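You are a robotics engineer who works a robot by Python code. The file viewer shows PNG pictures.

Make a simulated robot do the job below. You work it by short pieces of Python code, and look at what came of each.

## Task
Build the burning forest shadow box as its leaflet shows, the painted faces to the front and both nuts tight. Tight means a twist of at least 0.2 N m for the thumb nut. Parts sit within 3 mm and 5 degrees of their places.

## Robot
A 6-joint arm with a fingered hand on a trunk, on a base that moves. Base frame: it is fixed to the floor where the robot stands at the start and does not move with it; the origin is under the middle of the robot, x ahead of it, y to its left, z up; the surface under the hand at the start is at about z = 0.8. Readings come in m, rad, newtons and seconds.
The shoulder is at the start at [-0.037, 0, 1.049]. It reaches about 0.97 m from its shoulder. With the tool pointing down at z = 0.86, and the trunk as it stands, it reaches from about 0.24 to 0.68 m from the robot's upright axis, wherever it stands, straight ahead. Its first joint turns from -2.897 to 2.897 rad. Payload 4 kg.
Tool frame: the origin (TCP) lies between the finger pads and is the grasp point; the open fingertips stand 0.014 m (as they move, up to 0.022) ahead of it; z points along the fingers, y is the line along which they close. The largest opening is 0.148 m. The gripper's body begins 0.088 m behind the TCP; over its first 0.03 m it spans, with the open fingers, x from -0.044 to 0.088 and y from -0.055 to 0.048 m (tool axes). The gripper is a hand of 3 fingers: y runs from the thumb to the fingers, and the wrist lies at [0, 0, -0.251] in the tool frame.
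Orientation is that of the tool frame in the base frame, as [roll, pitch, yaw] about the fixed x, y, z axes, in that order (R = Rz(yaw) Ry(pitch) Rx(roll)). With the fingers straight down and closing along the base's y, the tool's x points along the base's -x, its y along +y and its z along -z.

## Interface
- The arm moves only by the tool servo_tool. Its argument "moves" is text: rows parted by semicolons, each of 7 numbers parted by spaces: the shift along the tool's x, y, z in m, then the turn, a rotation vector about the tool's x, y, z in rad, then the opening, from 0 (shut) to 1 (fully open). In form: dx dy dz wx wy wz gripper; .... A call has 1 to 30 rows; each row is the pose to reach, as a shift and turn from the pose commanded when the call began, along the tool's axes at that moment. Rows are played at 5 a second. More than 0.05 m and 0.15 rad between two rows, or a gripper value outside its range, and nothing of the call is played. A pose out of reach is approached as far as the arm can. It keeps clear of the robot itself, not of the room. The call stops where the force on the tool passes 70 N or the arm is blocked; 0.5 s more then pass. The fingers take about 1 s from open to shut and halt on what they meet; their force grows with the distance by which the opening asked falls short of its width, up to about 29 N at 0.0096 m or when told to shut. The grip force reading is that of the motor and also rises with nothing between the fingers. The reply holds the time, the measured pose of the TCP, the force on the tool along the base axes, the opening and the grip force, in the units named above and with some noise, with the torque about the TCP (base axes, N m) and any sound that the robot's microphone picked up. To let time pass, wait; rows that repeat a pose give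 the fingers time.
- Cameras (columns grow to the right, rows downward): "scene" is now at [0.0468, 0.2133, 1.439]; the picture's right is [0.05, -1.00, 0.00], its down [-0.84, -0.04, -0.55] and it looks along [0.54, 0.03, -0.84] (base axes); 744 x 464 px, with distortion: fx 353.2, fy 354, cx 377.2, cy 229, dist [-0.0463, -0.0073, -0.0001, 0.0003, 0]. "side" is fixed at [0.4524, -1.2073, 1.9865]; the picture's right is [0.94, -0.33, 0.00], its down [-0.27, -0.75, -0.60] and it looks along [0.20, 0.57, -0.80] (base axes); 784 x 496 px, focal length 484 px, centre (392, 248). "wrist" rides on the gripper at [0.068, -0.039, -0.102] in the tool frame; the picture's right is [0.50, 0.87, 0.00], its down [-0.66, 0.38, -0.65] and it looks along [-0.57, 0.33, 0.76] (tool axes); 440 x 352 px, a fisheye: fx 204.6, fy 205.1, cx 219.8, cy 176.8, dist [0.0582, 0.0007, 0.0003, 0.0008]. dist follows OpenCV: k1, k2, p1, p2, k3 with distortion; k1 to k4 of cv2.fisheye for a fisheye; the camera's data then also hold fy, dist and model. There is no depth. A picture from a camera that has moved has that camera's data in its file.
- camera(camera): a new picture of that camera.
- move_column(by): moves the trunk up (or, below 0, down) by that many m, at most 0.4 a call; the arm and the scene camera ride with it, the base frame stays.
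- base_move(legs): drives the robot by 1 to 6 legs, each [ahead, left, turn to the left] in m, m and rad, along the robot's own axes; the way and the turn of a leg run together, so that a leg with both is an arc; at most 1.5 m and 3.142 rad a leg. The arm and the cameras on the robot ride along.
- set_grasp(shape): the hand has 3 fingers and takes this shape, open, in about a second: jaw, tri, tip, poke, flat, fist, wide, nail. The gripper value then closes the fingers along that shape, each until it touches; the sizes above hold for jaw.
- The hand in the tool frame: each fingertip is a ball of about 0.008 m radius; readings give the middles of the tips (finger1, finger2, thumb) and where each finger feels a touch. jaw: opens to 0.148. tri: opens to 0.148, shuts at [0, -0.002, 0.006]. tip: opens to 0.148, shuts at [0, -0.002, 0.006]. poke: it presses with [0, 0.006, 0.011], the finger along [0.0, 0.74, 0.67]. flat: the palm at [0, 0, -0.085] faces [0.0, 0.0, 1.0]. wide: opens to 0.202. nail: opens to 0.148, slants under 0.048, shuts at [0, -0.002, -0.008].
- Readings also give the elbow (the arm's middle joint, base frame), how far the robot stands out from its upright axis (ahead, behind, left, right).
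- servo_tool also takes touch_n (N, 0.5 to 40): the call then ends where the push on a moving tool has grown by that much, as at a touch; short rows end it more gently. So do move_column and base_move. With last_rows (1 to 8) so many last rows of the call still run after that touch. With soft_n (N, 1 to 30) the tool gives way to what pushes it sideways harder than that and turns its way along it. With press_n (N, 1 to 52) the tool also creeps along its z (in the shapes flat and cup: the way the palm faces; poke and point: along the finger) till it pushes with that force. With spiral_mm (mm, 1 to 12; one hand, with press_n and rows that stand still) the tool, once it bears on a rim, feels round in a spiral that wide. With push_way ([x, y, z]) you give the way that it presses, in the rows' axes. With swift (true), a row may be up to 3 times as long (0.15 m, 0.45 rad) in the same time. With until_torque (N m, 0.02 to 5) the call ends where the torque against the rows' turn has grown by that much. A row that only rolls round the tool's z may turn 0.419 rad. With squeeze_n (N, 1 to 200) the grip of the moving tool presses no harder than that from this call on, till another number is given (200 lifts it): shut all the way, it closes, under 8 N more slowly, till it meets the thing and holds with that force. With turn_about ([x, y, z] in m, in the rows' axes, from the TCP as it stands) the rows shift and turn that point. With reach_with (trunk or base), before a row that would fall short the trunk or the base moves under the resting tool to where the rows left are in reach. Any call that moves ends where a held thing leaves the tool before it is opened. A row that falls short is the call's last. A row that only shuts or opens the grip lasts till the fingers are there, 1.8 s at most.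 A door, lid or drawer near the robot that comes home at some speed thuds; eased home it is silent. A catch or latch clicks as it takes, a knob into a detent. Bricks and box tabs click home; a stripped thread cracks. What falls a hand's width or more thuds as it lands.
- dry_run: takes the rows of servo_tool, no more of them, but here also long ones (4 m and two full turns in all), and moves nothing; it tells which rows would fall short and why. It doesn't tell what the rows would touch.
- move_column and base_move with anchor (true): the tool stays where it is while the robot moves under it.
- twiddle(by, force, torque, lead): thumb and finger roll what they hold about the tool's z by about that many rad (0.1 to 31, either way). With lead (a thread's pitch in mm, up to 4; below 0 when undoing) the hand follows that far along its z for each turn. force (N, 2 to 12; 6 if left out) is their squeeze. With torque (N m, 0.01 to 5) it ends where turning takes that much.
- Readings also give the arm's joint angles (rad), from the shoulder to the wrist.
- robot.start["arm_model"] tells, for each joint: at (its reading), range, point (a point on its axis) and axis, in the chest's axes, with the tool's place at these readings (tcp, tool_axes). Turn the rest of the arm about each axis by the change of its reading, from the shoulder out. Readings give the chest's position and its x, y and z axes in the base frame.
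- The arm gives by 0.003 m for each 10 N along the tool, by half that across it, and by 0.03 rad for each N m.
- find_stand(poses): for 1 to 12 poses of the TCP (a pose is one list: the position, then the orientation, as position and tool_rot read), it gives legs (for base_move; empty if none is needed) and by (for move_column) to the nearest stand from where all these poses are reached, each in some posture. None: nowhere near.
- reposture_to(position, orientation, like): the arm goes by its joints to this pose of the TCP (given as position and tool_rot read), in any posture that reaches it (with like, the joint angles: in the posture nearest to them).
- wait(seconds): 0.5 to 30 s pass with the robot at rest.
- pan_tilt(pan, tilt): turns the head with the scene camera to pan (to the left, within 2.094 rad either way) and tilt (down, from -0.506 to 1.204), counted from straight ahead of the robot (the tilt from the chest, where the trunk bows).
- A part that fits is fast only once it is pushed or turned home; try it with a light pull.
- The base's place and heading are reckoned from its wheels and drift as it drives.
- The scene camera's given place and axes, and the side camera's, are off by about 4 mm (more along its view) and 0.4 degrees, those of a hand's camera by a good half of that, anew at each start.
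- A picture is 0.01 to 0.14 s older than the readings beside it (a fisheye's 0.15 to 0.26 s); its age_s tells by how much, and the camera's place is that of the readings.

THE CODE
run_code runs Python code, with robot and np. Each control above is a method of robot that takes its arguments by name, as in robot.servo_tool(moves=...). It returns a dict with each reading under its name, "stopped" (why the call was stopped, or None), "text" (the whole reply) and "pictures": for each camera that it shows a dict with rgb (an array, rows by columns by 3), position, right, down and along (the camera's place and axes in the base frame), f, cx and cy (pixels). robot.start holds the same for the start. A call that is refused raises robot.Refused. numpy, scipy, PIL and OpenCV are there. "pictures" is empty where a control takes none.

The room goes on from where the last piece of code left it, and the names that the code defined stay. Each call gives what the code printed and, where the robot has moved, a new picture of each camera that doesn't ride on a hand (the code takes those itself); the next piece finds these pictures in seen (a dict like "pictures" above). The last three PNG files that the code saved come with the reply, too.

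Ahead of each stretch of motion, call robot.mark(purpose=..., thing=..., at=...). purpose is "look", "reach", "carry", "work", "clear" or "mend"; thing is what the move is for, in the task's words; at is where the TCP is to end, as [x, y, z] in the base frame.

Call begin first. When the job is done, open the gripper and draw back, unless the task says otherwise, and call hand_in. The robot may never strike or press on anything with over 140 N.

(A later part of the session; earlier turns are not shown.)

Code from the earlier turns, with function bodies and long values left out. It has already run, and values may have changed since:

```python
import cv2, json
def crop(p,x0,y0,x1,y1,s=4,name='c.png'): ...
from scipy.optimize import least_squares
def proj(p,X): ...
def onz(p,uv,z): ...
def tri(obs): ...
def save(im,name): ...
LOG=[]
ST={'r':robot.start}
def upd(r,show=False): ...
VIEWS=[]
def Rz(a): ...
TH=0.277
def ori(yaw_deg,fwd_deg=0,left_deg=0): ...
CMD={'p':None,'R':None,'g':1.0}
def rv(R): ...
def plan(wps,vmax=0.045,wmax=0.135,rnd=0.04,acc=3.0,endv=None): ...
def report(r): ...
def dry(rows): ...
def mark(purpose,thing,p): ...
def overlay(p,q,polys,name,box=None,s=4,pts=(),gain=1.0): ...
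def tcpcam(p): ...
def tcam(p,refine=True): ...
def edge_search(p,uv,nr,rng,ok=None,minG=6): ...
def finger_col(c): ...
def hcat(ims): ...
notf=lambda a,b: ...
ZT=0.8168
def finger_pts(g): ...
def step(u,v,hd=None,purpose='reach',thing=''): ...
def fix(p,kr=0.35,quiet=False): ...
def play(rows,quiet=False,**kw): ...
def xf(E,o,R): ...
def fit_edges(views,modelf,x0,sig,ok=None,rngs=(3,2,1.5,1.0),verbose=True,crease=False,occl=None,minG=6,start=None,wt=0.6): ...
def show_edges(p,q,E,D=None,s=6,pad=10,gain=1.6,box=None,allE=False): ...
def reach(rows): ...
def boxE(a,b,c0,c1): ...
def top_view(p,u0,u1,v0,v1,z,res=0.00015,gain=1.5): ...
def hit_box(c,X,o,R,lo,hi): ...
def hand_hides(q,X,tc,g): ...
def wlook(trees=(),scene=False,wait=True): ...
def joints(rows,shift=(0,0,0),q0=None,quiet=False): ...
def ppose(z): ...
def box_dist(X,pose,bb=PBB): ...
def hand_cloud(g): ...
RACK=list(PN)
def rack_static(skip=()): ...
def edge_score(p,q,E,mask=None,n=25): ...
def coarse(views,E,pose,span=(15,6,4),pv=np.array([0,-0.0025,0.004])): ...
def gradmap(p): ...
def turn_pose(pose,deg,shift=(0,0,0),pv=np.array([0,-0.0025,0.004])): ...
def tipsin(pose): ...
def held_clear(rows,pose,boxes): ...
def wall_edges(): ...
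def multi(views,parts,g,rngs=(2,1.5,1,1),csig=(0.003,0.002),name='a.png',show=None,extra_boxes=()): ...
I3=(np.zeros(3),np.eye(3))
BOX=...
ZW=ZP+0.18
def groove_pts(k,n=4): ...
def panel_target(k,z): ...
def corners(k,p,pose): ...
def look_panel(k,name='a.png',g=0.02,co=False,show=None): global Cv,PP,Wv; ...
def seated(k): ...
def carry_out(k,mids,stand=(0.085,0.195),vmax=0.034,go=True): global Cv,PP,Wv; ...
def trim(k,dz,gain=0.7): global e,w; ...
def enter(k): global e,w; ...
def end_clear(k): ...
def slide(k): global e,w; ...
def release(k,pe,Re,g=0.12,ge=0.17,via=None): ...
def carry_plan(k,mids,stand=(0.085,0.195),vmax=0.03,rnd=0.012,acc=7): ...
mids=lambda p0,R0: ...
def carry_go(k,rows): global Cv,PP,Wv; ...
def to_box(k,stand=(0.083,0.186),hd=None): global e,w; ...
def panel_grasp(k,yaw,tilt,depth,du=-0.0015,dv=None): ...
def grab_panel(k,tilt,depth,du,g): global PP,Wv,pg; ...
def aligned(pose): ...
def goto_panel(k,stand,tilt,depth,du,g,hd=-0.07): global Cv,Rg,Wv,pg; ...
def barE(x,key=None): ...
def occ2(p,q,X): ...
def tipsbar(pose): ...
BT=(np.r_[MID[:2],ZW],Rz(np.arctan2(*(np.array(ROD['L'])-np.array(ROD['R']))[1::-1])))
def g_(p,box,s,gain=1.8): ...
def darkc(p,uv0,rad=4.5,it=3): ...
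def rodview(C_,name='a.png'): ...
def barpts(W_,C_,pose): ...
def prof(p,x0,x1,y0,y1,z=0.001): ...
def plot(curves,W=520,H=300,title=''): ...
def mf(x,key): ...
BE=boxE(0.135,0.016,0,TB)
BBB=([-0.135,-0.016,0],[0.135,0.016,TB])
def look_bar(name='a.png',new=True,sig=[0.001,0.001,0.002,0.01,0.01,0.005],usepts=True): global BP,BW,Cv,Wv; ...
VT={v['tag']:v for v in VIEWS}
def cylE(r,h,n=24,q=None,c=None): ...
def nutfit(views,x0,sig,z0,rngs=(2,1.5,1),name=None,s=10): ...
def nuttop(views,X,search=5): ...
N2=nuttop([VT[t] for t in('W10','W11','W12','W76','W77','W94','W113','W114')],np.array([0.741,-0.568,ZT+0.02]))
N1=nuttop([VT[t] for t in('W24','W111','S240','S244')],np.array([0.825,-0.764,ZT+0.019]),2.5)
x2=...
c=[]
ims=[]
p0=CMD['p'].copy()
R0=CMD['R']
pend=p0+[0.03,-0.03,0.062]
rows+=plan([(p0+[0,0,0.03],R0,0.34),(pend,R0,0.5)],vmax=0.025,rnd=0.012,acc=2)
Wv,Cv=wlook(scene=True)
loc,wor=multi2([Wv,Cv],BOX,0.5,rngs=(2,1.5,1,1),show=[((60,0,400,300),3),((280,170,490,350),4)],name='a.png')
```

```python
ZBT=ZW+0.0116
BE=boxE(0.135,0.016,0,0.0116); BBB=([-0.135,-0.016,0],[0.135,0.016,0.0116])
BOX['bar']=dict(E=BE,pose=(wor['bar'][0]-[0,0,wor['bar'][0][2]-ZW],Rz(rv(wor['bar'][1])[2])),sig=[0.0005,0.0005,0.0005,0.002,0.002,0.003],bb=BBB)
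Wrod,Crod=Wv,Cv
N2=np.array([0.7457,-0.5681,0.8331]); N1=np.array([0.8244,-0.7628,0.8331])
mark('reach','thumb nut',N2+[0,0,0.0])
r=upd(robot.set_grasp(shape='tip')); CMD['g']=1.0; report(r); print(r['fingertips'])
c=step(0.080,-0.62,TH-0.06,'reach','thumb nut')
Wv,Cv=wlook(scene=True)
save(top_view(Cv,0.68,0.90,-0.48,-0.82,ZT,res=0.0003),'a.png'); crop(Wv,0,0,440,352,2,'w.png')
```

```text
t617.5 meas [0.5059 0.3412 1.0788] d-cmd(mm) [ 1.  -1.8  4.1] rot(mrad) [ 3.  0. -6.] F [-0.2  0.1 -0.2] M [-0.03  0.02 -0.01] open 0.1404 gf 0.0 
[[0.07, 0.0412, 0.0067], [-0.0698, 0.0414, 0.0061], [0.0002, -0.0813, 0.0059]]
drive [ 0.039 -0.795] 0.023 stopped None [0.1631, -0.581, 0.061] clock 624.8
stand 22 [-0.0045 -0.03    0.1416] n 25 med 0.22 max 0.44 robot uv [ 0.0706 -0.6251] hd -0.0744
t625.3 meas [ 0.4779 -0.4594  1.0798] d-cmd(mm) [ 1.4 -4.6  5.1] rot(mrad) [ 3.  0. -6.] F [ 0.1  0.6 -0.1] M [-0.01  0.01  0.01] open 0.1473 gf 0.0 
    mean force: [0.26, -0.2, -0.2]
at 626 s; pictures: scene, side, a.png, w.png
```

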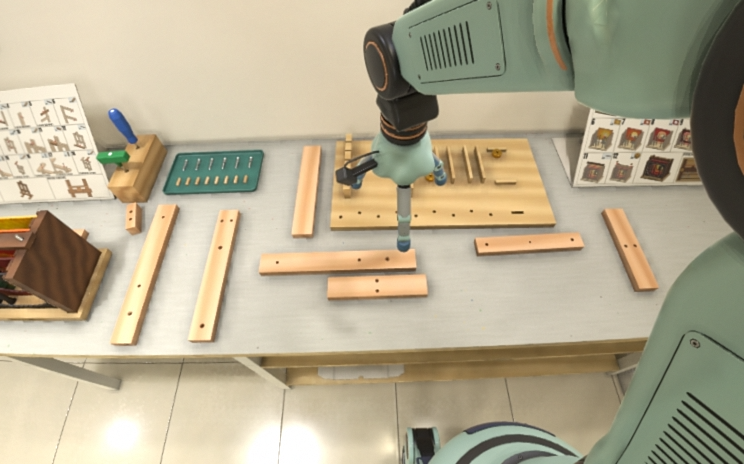

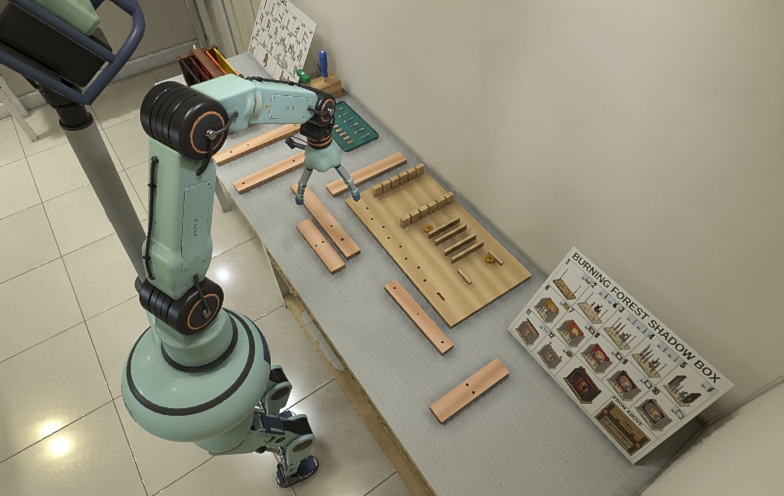

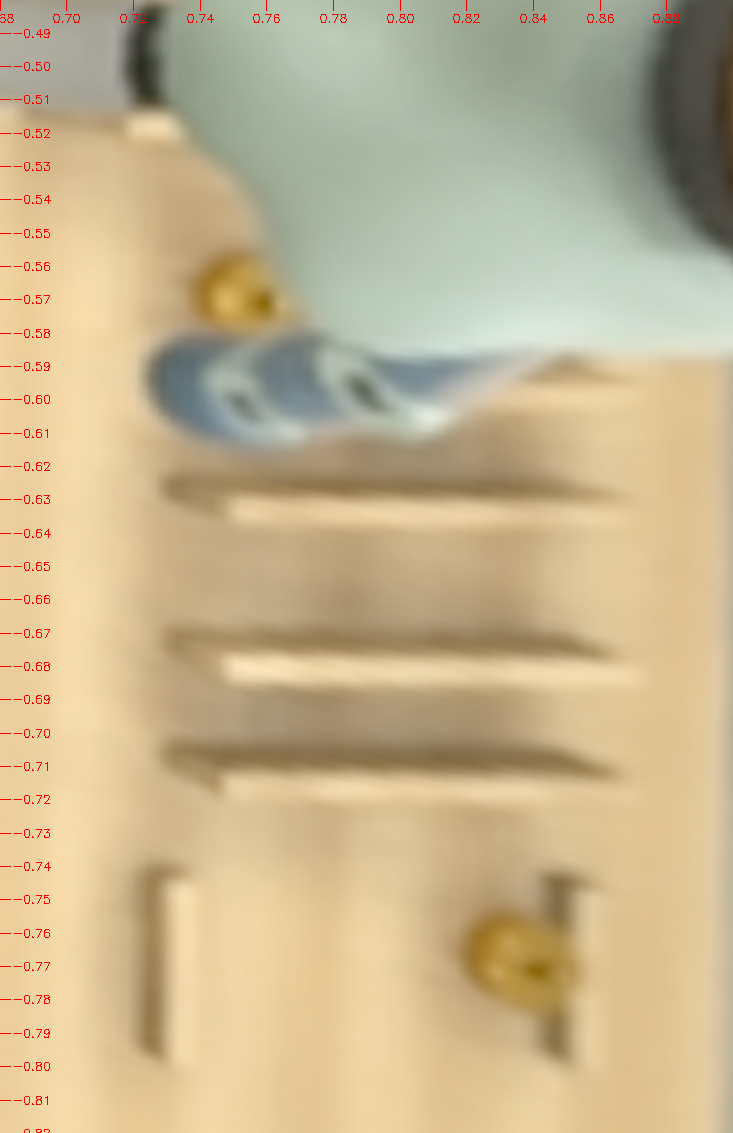

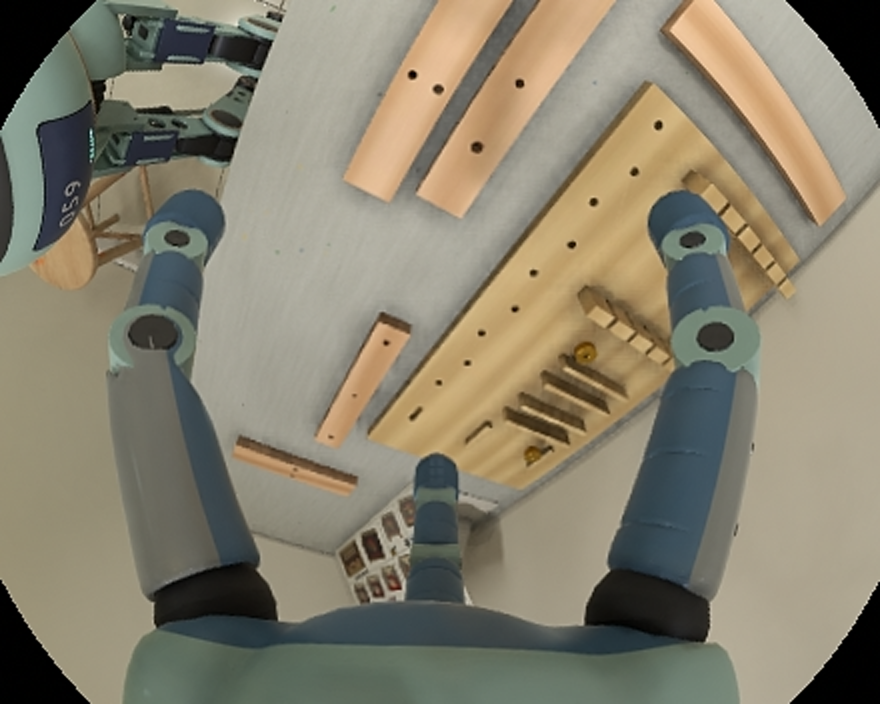

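```python
VT={v['tag']:v for v in VIEWS}
def railE(x,key=None):
    u,L,th,h,yaw=x[:5]; E=[]
    for v in x[5:9]: E.append(xf(boxE(L/2,th/2,0,h),np.array([u,v,ZT]),Rz(yaw)))
    return np.concatenate(E)
x0=[0.787,0.118,0.007,0.023,-0.005,-0.594,-0.627,-0.672,-0.706]
def occ(p,q,X):
    m=hand_hides(q,X,tcpcam(p),0.3) if p['cam']=='wrist' else np.zeros(len(X),bool)
    for v in x0[5:]: m|=hit_box(q['position'],X,np.array([0.787,v,ZT]),I3,np.array([-0.057,-0.002,0]),np.array([0.057,0.002,0.02]))
    return m
I3=np.eye(3)
vs=[(VT[t],tcam(VT[t]),0) for t in('W114','W115','W140','W235','W237','S240','S242')]+[(Wv,tcam(Wv),0)]
XR,D=fit_edges(vs,railE,x0,[0.003,0.005,0.002,0.005,0.01,0.003,0.003,0.003,0.003],notf,rngs=(3,2,1.5,1),crease=True,occl=occ); print((XR*1e3).round(1))
ims=[show_edges(p,q,railE(XR),None,s=(4 if p['cam']=='wrist' else 6),pad=14,gain=1.2) for p,q,_ in vs]
a=hcat(ims[:3]); b=hcat([ims[3],ims[5],ims[7]]); Wd=max(a.shape[1],b.shape[1]); save(np.vstack([np.pad(i,((0,0),(0,Wd-i.shape[1]),(0,0))) for i in(a,b)]),'a.png')
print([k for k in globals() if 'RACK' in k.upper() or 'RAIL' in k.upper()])
```

```text
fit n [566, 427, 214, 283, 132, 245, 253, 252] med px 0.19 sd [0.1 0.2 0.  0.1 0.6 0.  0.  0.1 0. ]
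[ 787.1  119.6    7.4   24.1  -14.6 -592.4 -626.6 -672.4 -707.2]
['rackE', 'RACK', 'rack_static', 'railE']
at 626 s; pictures: a.png
```

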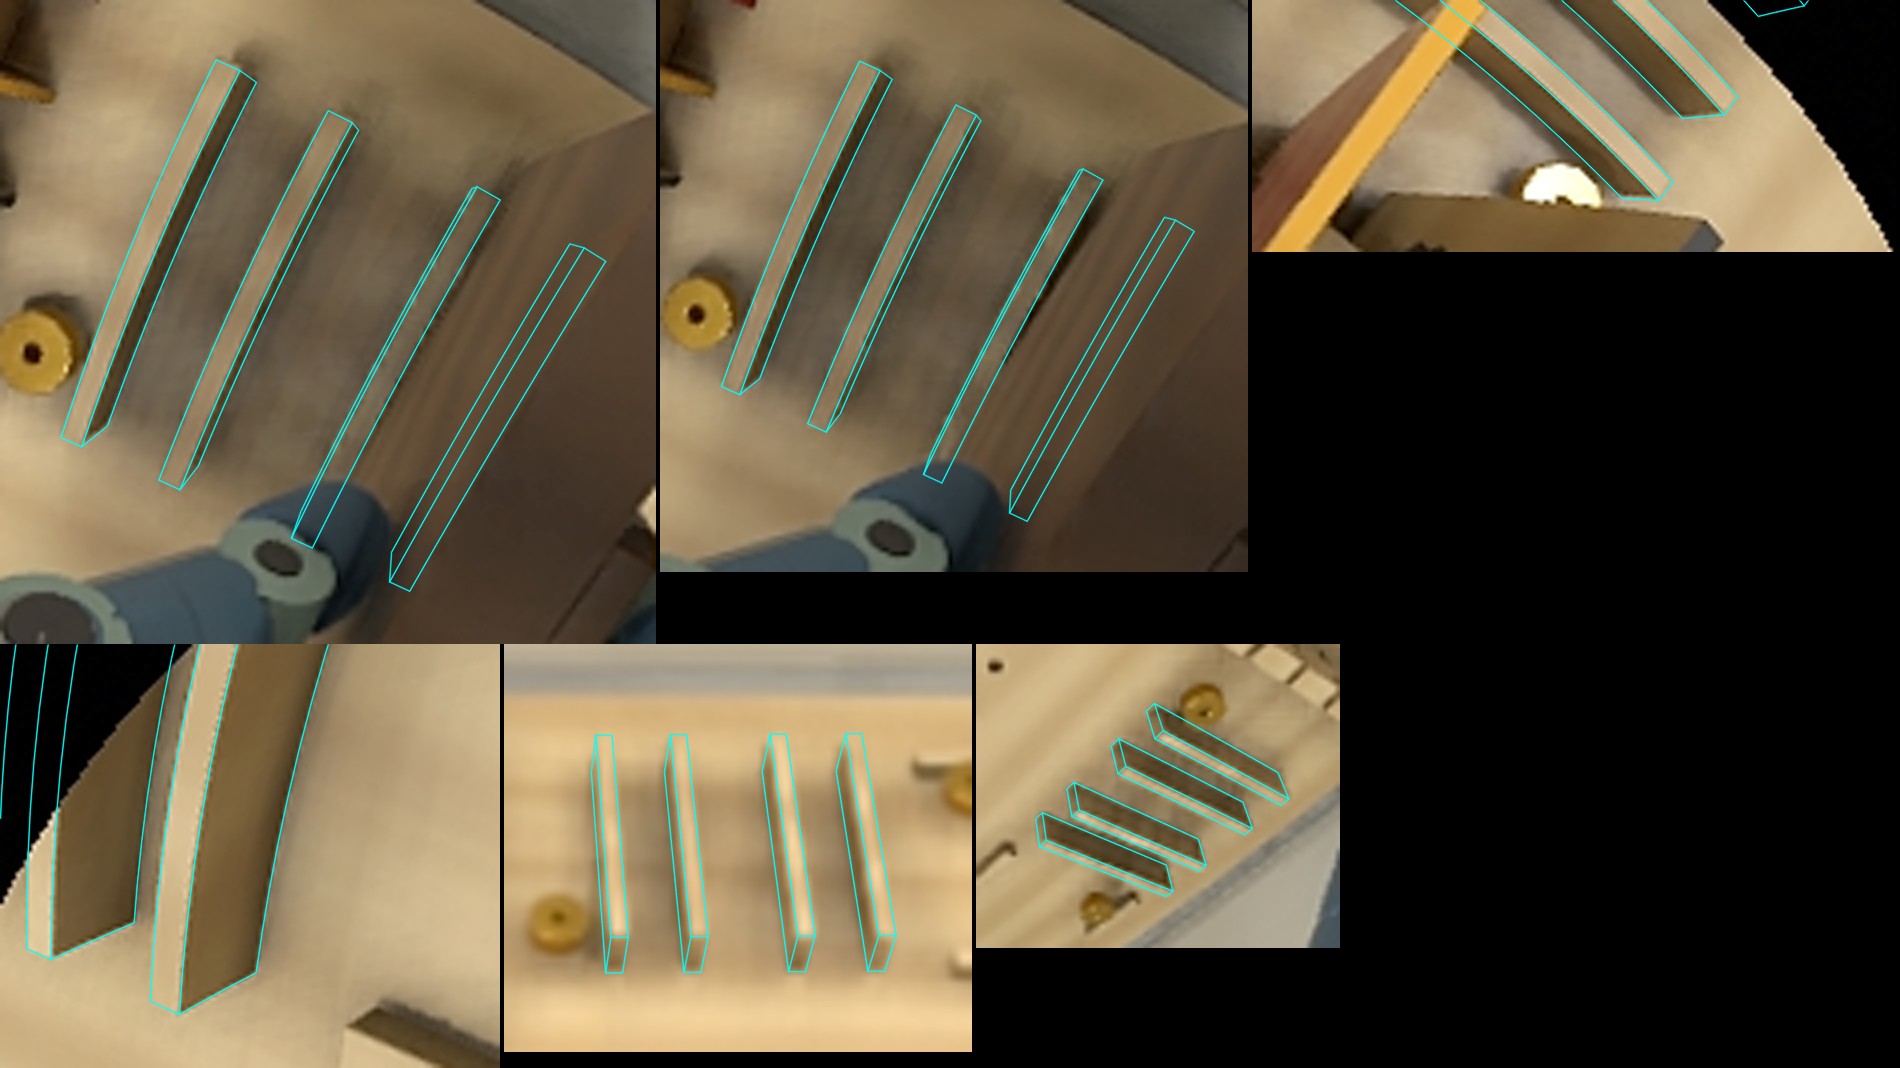

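```python
print(RACK)
for g in(0.1,0.2,0.24,0.28,0.32,0.36): print(g,(np.array(finger_pts(g))*1e3).round(1).tolist())
```

```text
[]
0.1 [[37.0, -88.0], [47.6, -42.2], [35.3, -13.7], [15.4, 6.0]]
0.2 [[37.0, -88.0], [52.4, -43.6], [41.9, -14.4], [22.8, 6.0]]
0.24 [[37.0, -88.0], [54.2, -44.3], [44.5, -14.8], [25.8, 6.0]]
0.28 [[37.0, -88.0], [55.8, -44.9], [47.0, -15.2], [28.7, 6.0]]
0.32 [[37.0, -88.0], [57.4, -45.6], [49.4, -15.7], [31.7, 6.0]]
0.36 [[37.0, -88.0], [58.8, -46.4], [51.7, -16.2], [34.6, 6.0]]
at 626 s; pictures: none, as the robot has not moved
```

```python
rk=lambda x,key=None: xf(boxE(x[1]/2,x[2]/2,0,x[3]),np.array([x[0],x[4],ZT]),Rz(-0.0146))
vs=[(VT[t],tcam(VT[t]),0) for t in('S240','S242','W243')]+[(Wv,tcam(Wv),0)]
XK,D=fit_edges(vs,rk,[0.785,0.19,0.018,0.04,-0.509],[0.01,0.01,0.004,0.01,0.005],notf,rngs=(4,3,2,1.5,1),crease=True,occl=lambda p,q,X:hand_hides(q,X,tcpcam(p),1.0 if p is Wv else 0.26) if p['cam']=='wrist' else np.zeros(len(X),bool)); print((XK*1e3).round(1))
sr=lambda x,key=None: np.concatenate([xf(boxE(x[0]/2,x[1]/2,0,x[2]),np.array([x[3+k],x[5]-0.0146*(x[3+k]-0.786),ZT]),Rz(-0.0146)) for k in(0,1)])
vs2=[(VT[t],tcam(VT[t]),0) for t in('S240','S244','W235','W237','W24')]+[(Cv,tcam(Cv),0)]
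XS,D=fit_edges(vs2,sr,[0.008,0.055,0.012,0.726,0.846,-0.766],[0.002,0.004,0.004,0.004,0.004,0.004],notf,rngs=(3,2,1.5,1),crease=True,occl=lambda p,q,X:hand_hides(q,X,tcpcam(p),0.36) if p['cam']=='wrist' else np.zeros(len(X),bool)); print((XS*1e3).round(1))
save(hcat([show_edges(p,q,rk(XK),None,s=5,pad=14,gain=1.2) for p,q,_ in vs]),'a.png')
save(hcat([show_edges(p,q,sr(XS)[(0 if p['tag'] in('W235',) else 12):(12 if p['tag'] in('W235',) else 24)],None,s=7,pad=14,gain=1.2) for p,q,_ in vs2 if p['tag']!='W237']),'b.png')
RY=Rz(-0.0146)
RAILS={'r%d'%i:((np.array([XR[0],v,ZT]),RY),([-XR[1]/2,-XR[2]/2,0],[XR[1]/2,XR[2]/2,XR[3]])) for i,v in enumerate(XR[5:])}
RAILS['rack']=((np.array([XK[0],XK[4],ZT]),RY),([-XK[1]/2,-XK[2]/2,0],[XK[1]/2,XK[2]/2,XK[3]]))
for k in(0,1): RAILS['s%d'%k]=((np.array([XS[3+k],XS[5]-0.0146*(XS[3+k]-0.786),ZT]),RY),([-XS[0]/2,-XS[1]/2,0],[XS[0]/2,XS[1]/2,XS[2]]))
def railclr(p,R,g,rails=None):
    X,r,nm=hand_cloud(g); r=np.where(r<0.0085,0.0092,r); Xw=X@R.T+p; out={k:(box_dist(Xw,*v)-r).min() for k,v in (rails or RAILS).items()}; out['tray']=(Xw[:,2]-r).min()-ZT; return out
res=[]
for left in(0,-5,-10):
  for fwd in(0,):
    for yaw in range(-240,-119,5):
        R=ori(yaw,fwd,left); c=N2-[0,0,0.004]; p=c-R[:,2]*0.006
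        a=railclr(p,R,0.24); b=railclr(p,R,0.18); res.append((left,yaw,round(a['r0']*1e3,1),round(b['r0']*1e3,1),round(a['rack']*1e3,1),round(a['tray']*1e3,1)))
for r_ in res:
    if r_[2]>-6: print(tuple(map(float,r_)))
```

```text
fit n [90, 88, 25, 86] med px 0.12 sd [0.6 1.1 0.2 0.6 0.1]
[ 785.1  197.7   15.4   39.7 -509.2]
fit n [74, 72, 132, 127, 7, 66] med px 0.19 sd [0.1 0.2 0.1 0.1 0.3 0.1]
[   9.4   53.3   11.4  725.6  844.8 -767.1]
(0.0, -175.0, -4.4, -3.5, -3.9, 3.1)
(0.0, -170.0, -5.8, -5.8, -3.4, 3.1)
(-5.0, -180.0, -5.5, -3.8, -7.7, 0.9)
(-5.0, -175.0, -3.4, -3.1, -7.5, 0.9)
(-5.0, -170.0, -5.7, -5.4, -6.9, 0.9)
(-10.0, -180.0, -4.0, -2.3, -10.9, -1.4)
(-10.0, -175.0, -3.3, -2.6, -10.7, -1.4)
(-10.0, -170.0, -5.5, -4.8, -10.1, -1.3)
at 626 s; pictures: a.png
```

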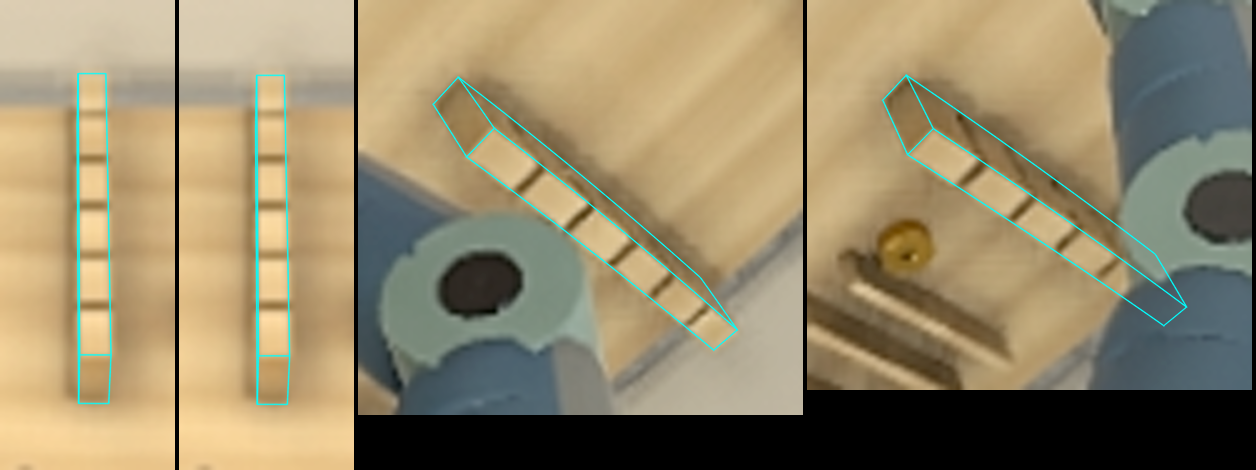

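```python
eaz=lambda a:np.array([np.cos(np.radians(a)),np.sin(np.radians(a)),0])
gR=lambda R:(R-0.008)/0.074
out=[]
for th in range(-10,41,5):
  Rm=ori(-150+th)
  for R0 in(0.030,0.034,0.038,0.042,0.046,0.050):
    for D in(0.025,0.030,0.035,0.040):
      for da in(0,8):
        d=eaz(da); F0=N2+0.0255*d; F0[2]=ZT+0.0115; m=9; who=None
        for t in np.linspace(0,1,7):
            R=R0+(0.027-R0)*t; F=F0-(D+0.003)*d*t; c=F-R*eaz(th)+[0,0,0.006]
            a=railclr(c,Rm,gR(R),{k:RAILS[k] for k in('r0','r1','rack')}); a.pop('tray'); k=min(a,key=a.get)
            if a[k]<m: m=a[k]; who=(k,round(t,1))
        out.append((m,th,R0,D,da,who))
out.sort(key=lambda a:-a[0])
for o in out[:12]: print('%.1f'%(o[0]*1e3),o[1:])
for D in(0.025,0.03,0.035): print([('%.1f'%(o[0]*1e3),o[1:]) for o in out if o[3]==D][:3])
```

```text
8.5 (15, 0.05, 0.025, 8, ('r1', np.float64(0.0)))
8.5 (15, 0.05, 0.03, 8, ('r1', np.float64(0.0)))
8.5 (15, 0.05, 0.035, 8, ('r1', np.float64(0.0)))
8.2 (15, 0.05, 0.04, 8, ('r0', np.float64(1.0)))
8.2 (15, 0.05, 0.025, 0, ('r1', np.float64(0.0)))
8.2 (15, 0.05, 0.03, 0, ('r1', np.float64(0.0)))
8.2 (15, 0.05, 0.035, 0, ('r1', np.float64(0.0)))
8.2 (15, 0.05, 0.04, 0, ('r1', np.float64(0.0)))
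5.4 (10, 0.046, 0.025, 0, ('rack', np.float64(0.0)))
5.4 (10, 0.046, 0.03, 0, ('rack', np.float64(0.0)))
5.4 (10, 0.046, 0.035, 0, ('rack', np.float64(0.0)))
5.4 (10, 0.046, 0.04, 0, ('rack', np.float64(0.0)))
[('8.5', (15, 0.05, 0.025, 8, ('r1', np.float64(0.0)))), ('8.2', (15, 0.05, 0.025, 0, ('r1', np.float64(0.0)))), ('5.4', (10, 0.046, 0.025, 0, ('rack', np.float64(0.0))))]
[('8.5', (15, 0.05, 0.03, 8, ('r1', np.float64(0.0)))), ('8.2', (15, 0.05, 0.03, 0, ('r1', np.float64(0.0)))), ('5.4', (10, 0.046, 0.03, 0, ('rack', np.float64(0.0))))]
[('8.5', (15, 0.05, 0.035, 8, ('r1', np.float64(0.0)))), ('8.2', (15, 0.05, 0.035, 0, ('r1', np.float64(0.0)))), ('5.4', (10, 0.046, 0.035, 0, ('rack', np.float64(0.0))))]
at 626 s; pictures: none, as the robot has not moved
```

```python
st={}
for l in LOG:
    if 'fingertips' in l and not l.get('touch') and l.get('grip_force',1)<0.3: st.setdefault(round(l['opening'],2),[]).append(np.mean([t[2] for t in l['fingertips']]))
print({float(k):round(float(np.mean(v))*1e3,1) for k,v in sorted(st.items())})
fix(Wv,kr=0.5)
R2=ori(-135); d=eaz(4); F0=N2+0.0260*d; F0[2]=ZT+0.0118; c0=F0-0.05*eaz(15)+[0,0,0.006]; print(c0)
ph=c0+[0,0,0.032]
rows=plan([(c0+[-0.03,0.01,0.10],R2,gR(0.05)),(ph,R2,gR(0.05))],vmax=0.045,rnd=0.05); reach(rows); ok,Qs=joints(rows); print(ok,dry(rows))
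print(min(min(railclr(*r_).values()) for r_ in rows))
mark('reach','thumb nut',c0)
r=play(rows)
Wv,Cv=wlook(scene=True); print(Wv['obs'].keys(),ST['r']['fingertips'])
RAILP={k:dict(E=xf(boxE(v[1][1][0],v[1][1][1],0,v[1][1][2]),np.zeros(3),I3),pose=v[0],bb=v[1]) for k,v in RAILS.items()}
loc,wor=multi2([Wv,Cv],RAILP,CMD['g'],rngs=(3,2,1.5,1),show=[((0,0,440,352),2),((380,130,500,230),7)],name='a.png')
a,Rt=tcpcam(Wv); print('cam-cmd',((a-CMD['p'])*1000).round(1),(rv(Rt@CMD['R'].T)*1000).round(1))
```

```text
{0.02: 5.8, 0.03: 6.0, 0.04: 6.2, 0.05: 6.1, 0.06: 6.2, 0.07: 5.6, 0.14: 6.2, 0.15: 6.0}
cam-cmd [ 2.8 -2.9  4.7] [ 4.4 -2.2 -3. ] tcp [ 0.4793 -0.4577  1.0794]
[ 0.7233 -0.5792  0.8346]
reach 0.496..0.674 rows 11
joints end [-0.14  1.06  0.    0.96 -0.02  1.02  0.86] margins [2.4  1.   0.72 2.79 0.99 2.11] err 0.0000 max step 0.14
True every row is in reach
0.016754295108231565
t628.5 meas [ 0.7215 -0.5789  0.8681] d-cmd(mm) [-1.8  0.4  1.5] rot(mrad) [ 4.  3. -6.] F [-0.3 -0.3 -0.4] M [ 0.02 -0.01  0.  ] open 0.0836 gf 0.0 
    joints allow a turn about the tool's z of: [2.094, -3.84]
dict_keys(['H2', 'H3', 'tk1', 'tk2', 'tr2', 'tg3', 'tk4']) [[0.0432, 0.0248, 0.0058], [-0.042, 0.0238, 0.0062], [-0.0002, -0.0509, 0.0061]]
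multi w:r0 148 0.39 w:r1 152 0.19 w:r2 155 0.22 w:r3 74 0.21 w:rack 357 0.38 w:s0 46 0.18 s:r0 30 0.21 s:r1 32 0.09 s:r2 24 0.13 s:r3 72 0.15 s:rack 84 0.19 s:s0 1 0.18 s:s1 1 0.18
cam-cmd [ 0.2  1.5 -0.9] [ 2.6  0.9 -1.6]
at 629 s; pictures: scene, side, a.png
```

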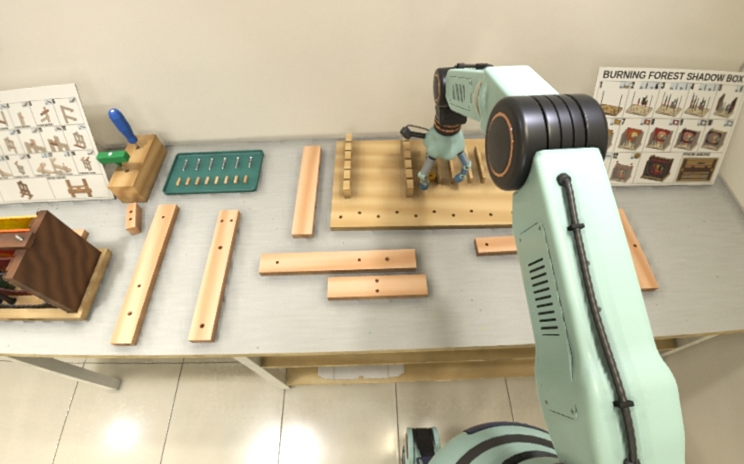

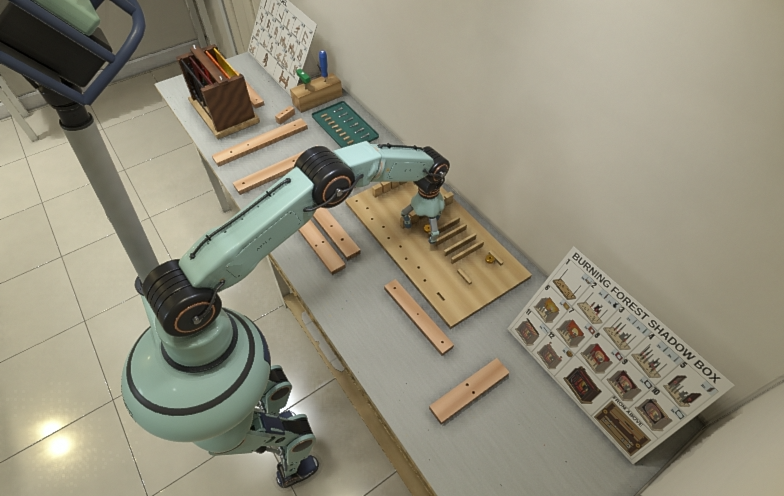

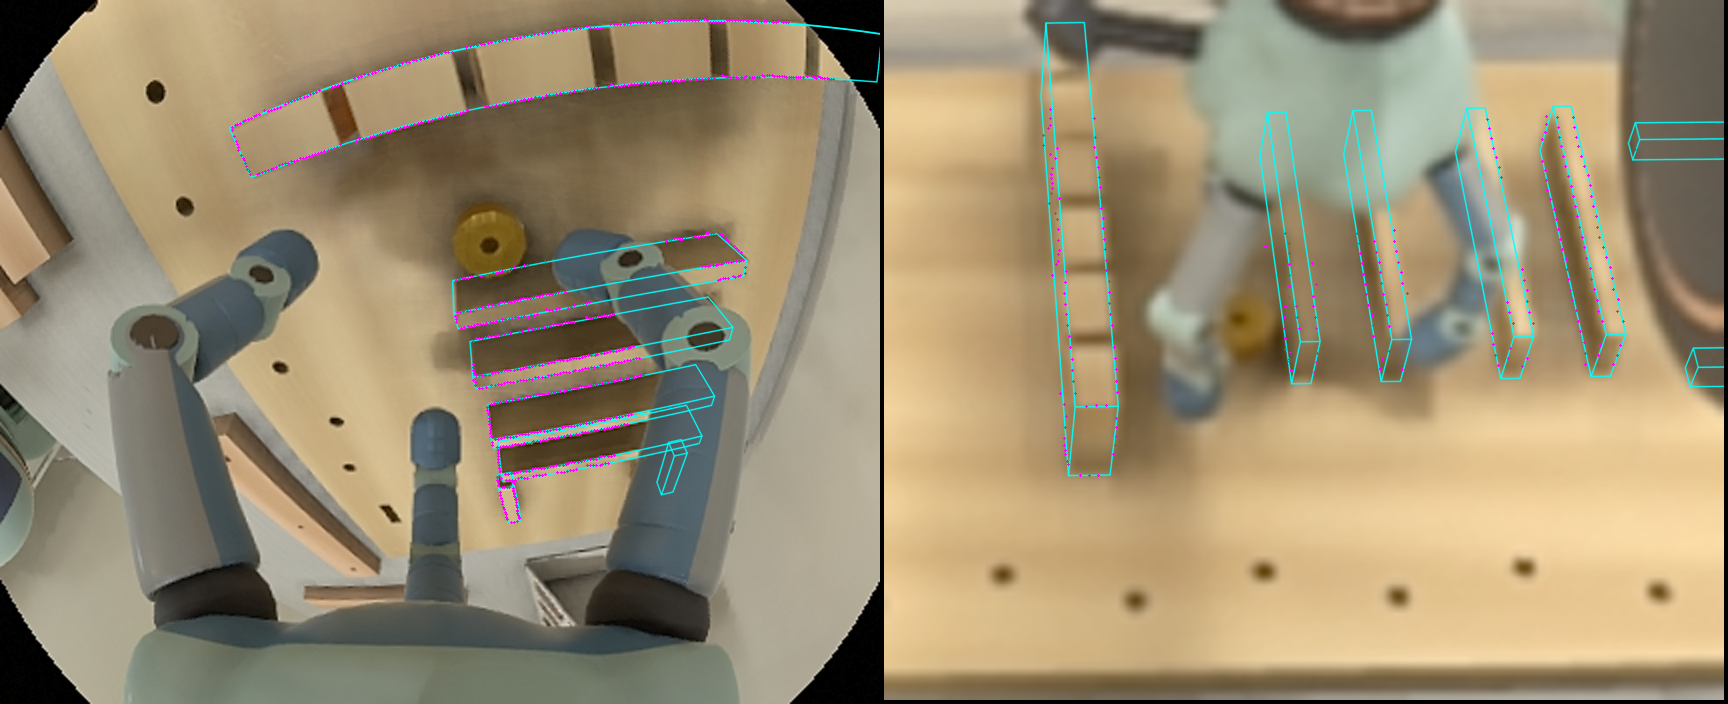

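```python
Wn2=Wv
Y=nuttop([VT[t] for t in('W10','W12','W76','W94','W114')]+[Wv],N2)
q=tcam(Wv); uv=darkc(Wv,proj(q,N2),7); print(onz(q,uv,0.8331))
x2=nutfit([Wv],[N2[0],N2[1],0.013,0.011],[0.002,0.002,0.001,0.002],N2[2]-0.011,name='a.png',s=36)
save(g_(Wv,(220,95,270,145),16,1.8),'b.png')
```

```text
[ 0.7457 -0.5679  0.8331] above tray 16.3 [[0.12, 0.12], [0.13, 0.12], [-0.56, -0.05], [-0.11, -0.64], [-0.12, 0.17], [-0.21, 0.61]]
[ 0.7459 -0.5675  0.8331]
nut [ 746.  -567.7   13.    10.8] [24, 20]
at 629 s; pictures: a.png, b.png
```

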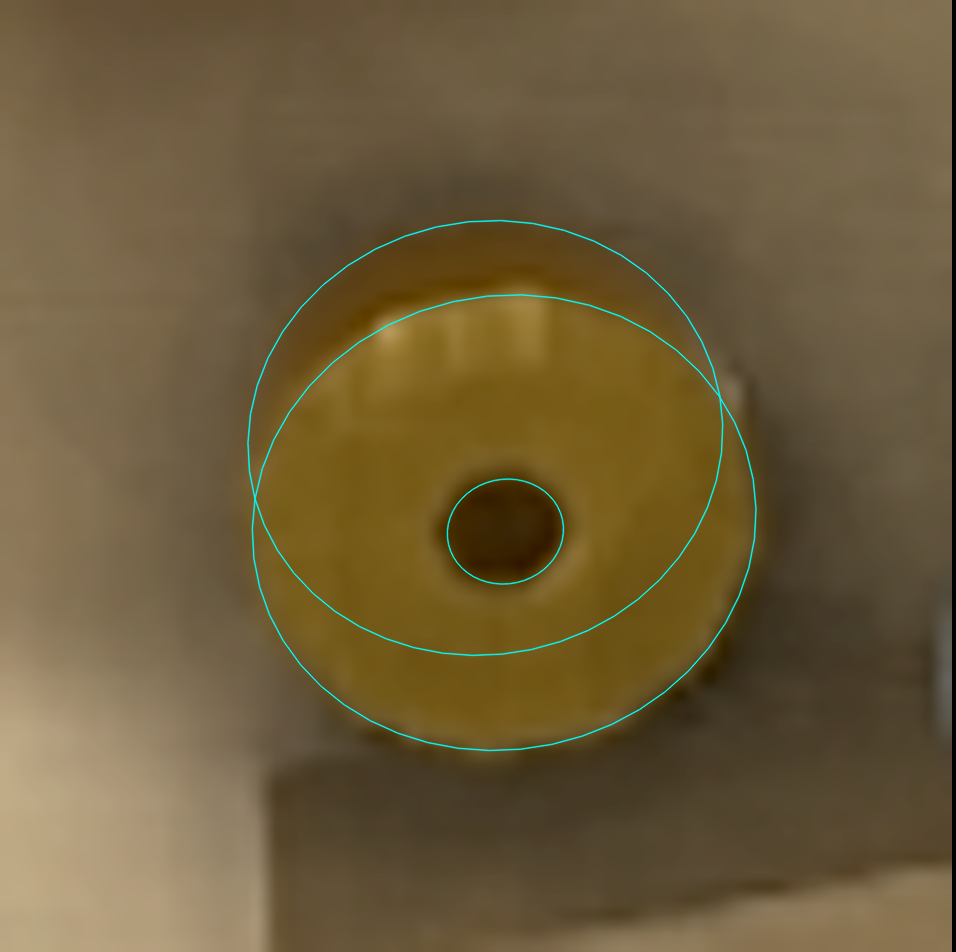

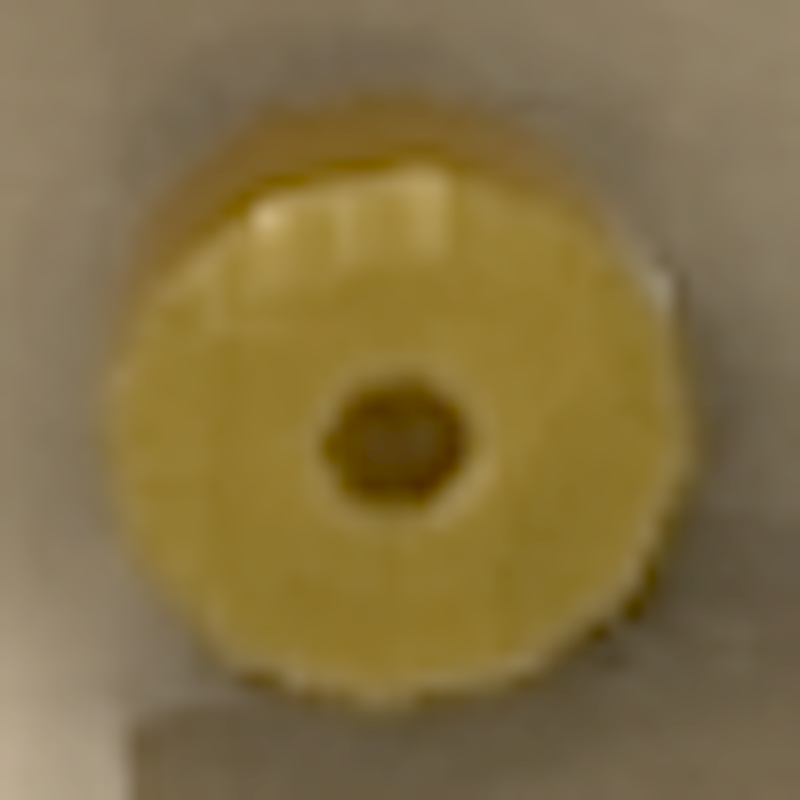

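```python
N2=np.array([0.746,-0.5677,0.8331])
fix(Wv,kr=0.7)
F0=N2+0.0255*d; F0[2]=ZT+0.0118; c0=F0-0.0495*eaz(15)+[0,0,0.006]
rows=plan([(c0+[0,0,0.012],R2),(c0,R2)],vmax=0.009,rnd=0.005,acc=2); print(len(rows))
r=play(rows,touch_n=4)
def tray_look(name='a.png',scene=True,g=None):
    global Wv,Cv
    Wv,Cv=wlook(scene=True)
    multi2([Wv,Cv],RAILP,CMD['g'] if g is None else g,rngs=(3,2,1.5,1),name=None)
    a,Rt=tcpcam(Wv); print('cam-cmd',((a-CMD['p'])*1000).round(1),(rv(Rt@CMD['R'].T)*1000).round(1))
    tp=np.array(ST['r']['fingertips'])@Rt.T+a; print('tips',tp.round(4).tolist(),'above tray',((tp[:,2]-ZT)*1e3).round(1))
    u=proj(tcam(Cv),a).astype(int); save(hcat([g_(Wv,(60,20,380,290),3,1.4),g_(Cv,(u[0]-45,u[1]-45,u[0]+45,u[1]+45),9,1.0)]),name); return tp
tp=tray_look(); print('tip-nut',(np.linalg.norm((tp-N2)[:,:2],axis=1)*1e3).round(1))
```

```text
cam-cmd [ 0.2  1.5 -0.9] [ 2.6  0.9 -1.6] tcp [ 0.7236 -0.5777  0.8657]
6
t630.7 meas [ 0.7243 -0.5833  0.8378] d-cmd(mm) [ 0.6 -4.6  3.2] rot(mrad) [ 3.  1. -6.] F [ 0.4  0.6 -0.1] M [-0.    0.03  0.03] open 0.0836 gf 0.0 
    joints allow a turn about the tool's z of: [2.094, -3.84]
multi w:r0 163 0.27 w:r1 149 0.18 w:r2 133 0.19 w:r3 59 0.19 w:rack 356 0.34 w:s0 31 0.11 s:r0 20 0.19 s:r1 20 0.14 s:r2 42 0.17 s:r3 63 0.26 s:rack 80 0.18 s:s0 8 0.40 s:s1 4 0.39
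cam-cmd [ 1.5 -1.8  0.6] [ 2.   3.6 -3.7]
tips [[0.7733, -0.5677, 0.8292], [0.7121, -0.627, 0.8289], [0.6891, -0.5445, 0.8293]] above tray [12.4 12.1 12.5]
tip-nut [27.3 68.3 61.4]
at 631 s; pictures: scene, side, a.png
```

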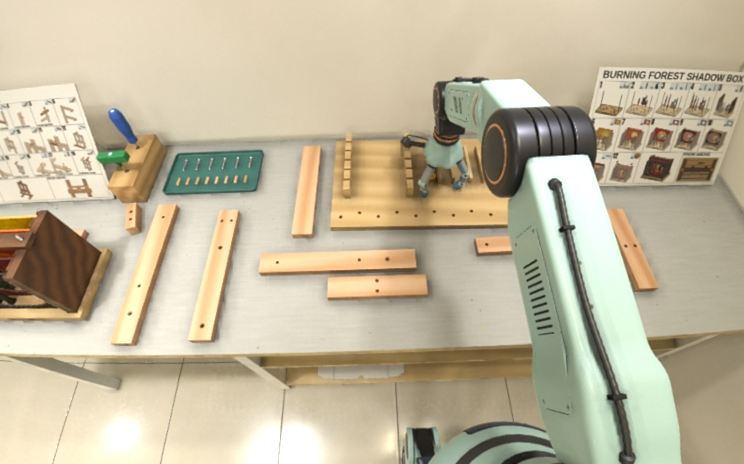

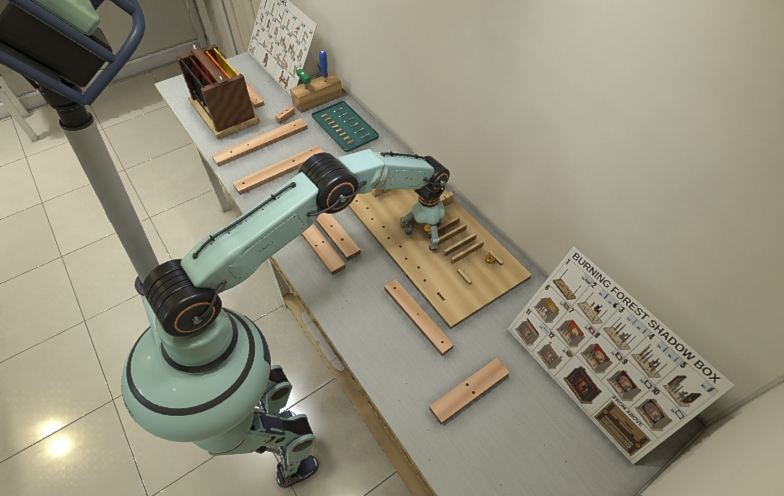

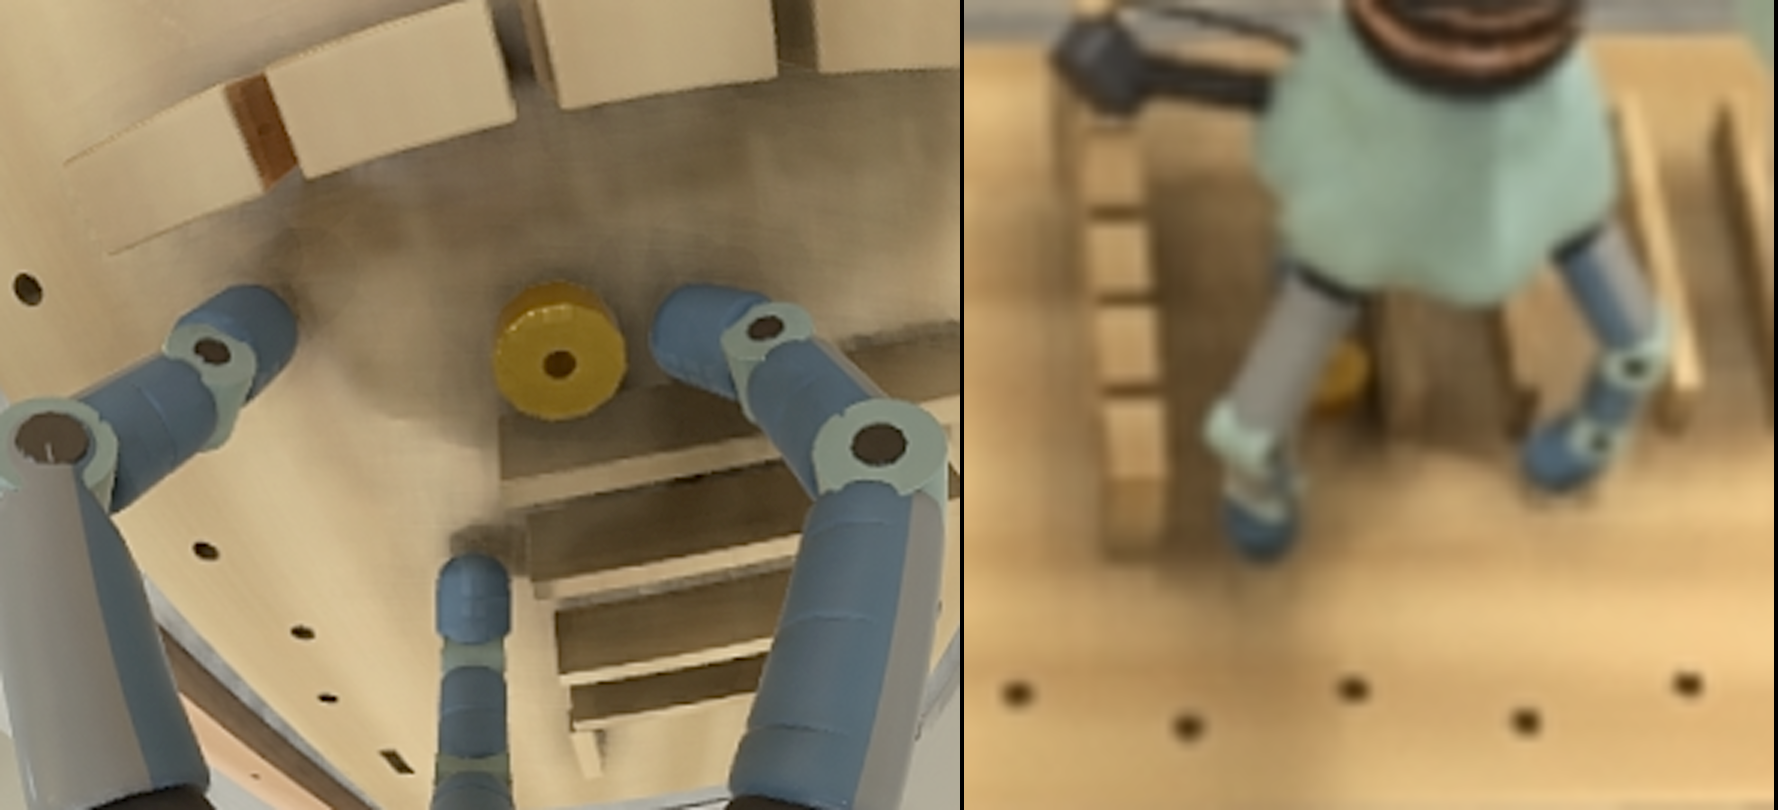

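```python
p0=CMD['p'].copy(); R0=CMD['R']; rows=[]
for t in (0.12,0.27,0.43,0.6,0.77,0.92,1.0):
    R=0.05+(0.029-0.05)*t; c=p0+np.array([-0.034*t,0,-0.0005*t])+(0.05-R)*eaz(15); rows.append((c,R0,gR(R)))
print([round(min(railclr(p+[0.0015,-0.0018,0.0006],R,g,{k:RAILS[k] for k in('r0','r1','rack')}).values())*1e3,1) for p,R,g in rows])
mark('work','thumb nut',rows[-1][0])
r=play(rows)
tp=tray_look()
def nut_on_tray(p,X,z=0.8331):
    q=tcam(p); uv=darkc(p,darkc(p,proj(q,X),9,it=0),7); return onz(q,uv,z)
Nn=nut_on_tray(Wv,np.array([0.717,-0.5677,0.8331])); print('nut',Nn,'tcp',tcpcam(Wv)[0],'tip-nut',(np.linalg.norm((tp-Nn)[:,:2],axis=1)*1e3).round(1)); report(ST['r'])
```

```text
[np.float64(3.1), np.float64(3.1), np.float64(3.0), np.float64(2.9), np.float64(2.8), np.float64(2.7), np.float64(2.7)]
t633.1 meas [ 0.7068 -0.5771  0.8357] d-cmd(mm) [-3.1 -3.8  1.6] rot(mrad) [ 3.  1. -6.] F [-0.4 -0.7  0.7] M [ 0.01 -0.   -0.02] open 0.0382 gf 0.1 
    touch: [[0.0148, 0.0046, 0.003], -, [0.0016, -0.0169, 0.0047]]
    joints allow a turn about the tool's z of: [2.094, -3.84]
multi w:r0 182 0.37 w:r1 126 0.21 w:r2 105 0.21 w:r3 37 0.20 w:rack 198 0.59 w:s0 30 0.20 s:r0 8 0.12 s:r1 5 0.15 s:r2 55 0.15 s:r3 61 0.15 s:rack 80 0.19 s:s0 2 0.79 s:s1 1 0.60
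cam-cmd [-0.5 -2.6 -0.9] [ 1.6  1.3 -2.2]
tips [[0.7382, -0.5686, 0.8259], [0.7027, -0.6034, 0.8265], [0.689, -0.5549, 0.8271]] above tray [ 9.1  9.7 10.3]
nut [ 0.7118 -0.5643  0.8331] tcp [ 0.7095 -0.5759  0.8332] tip-nut [26.8 40.1 24.7]
t633.7 meas [ 0.7071 -0.577   0.8358] d-cmd(mm) [-2.9 -3.7  1.7] rot(mrad) [ 3.  1. -6.] F [-0.2 -0.4 -0.3] M [ 0.02 -0.01 -0.01] open 0.0404 gf 0.1 
    mean force: [-0.21, 0.05, 0.04]
at 634 s; pictures: scene, side, a.png
```

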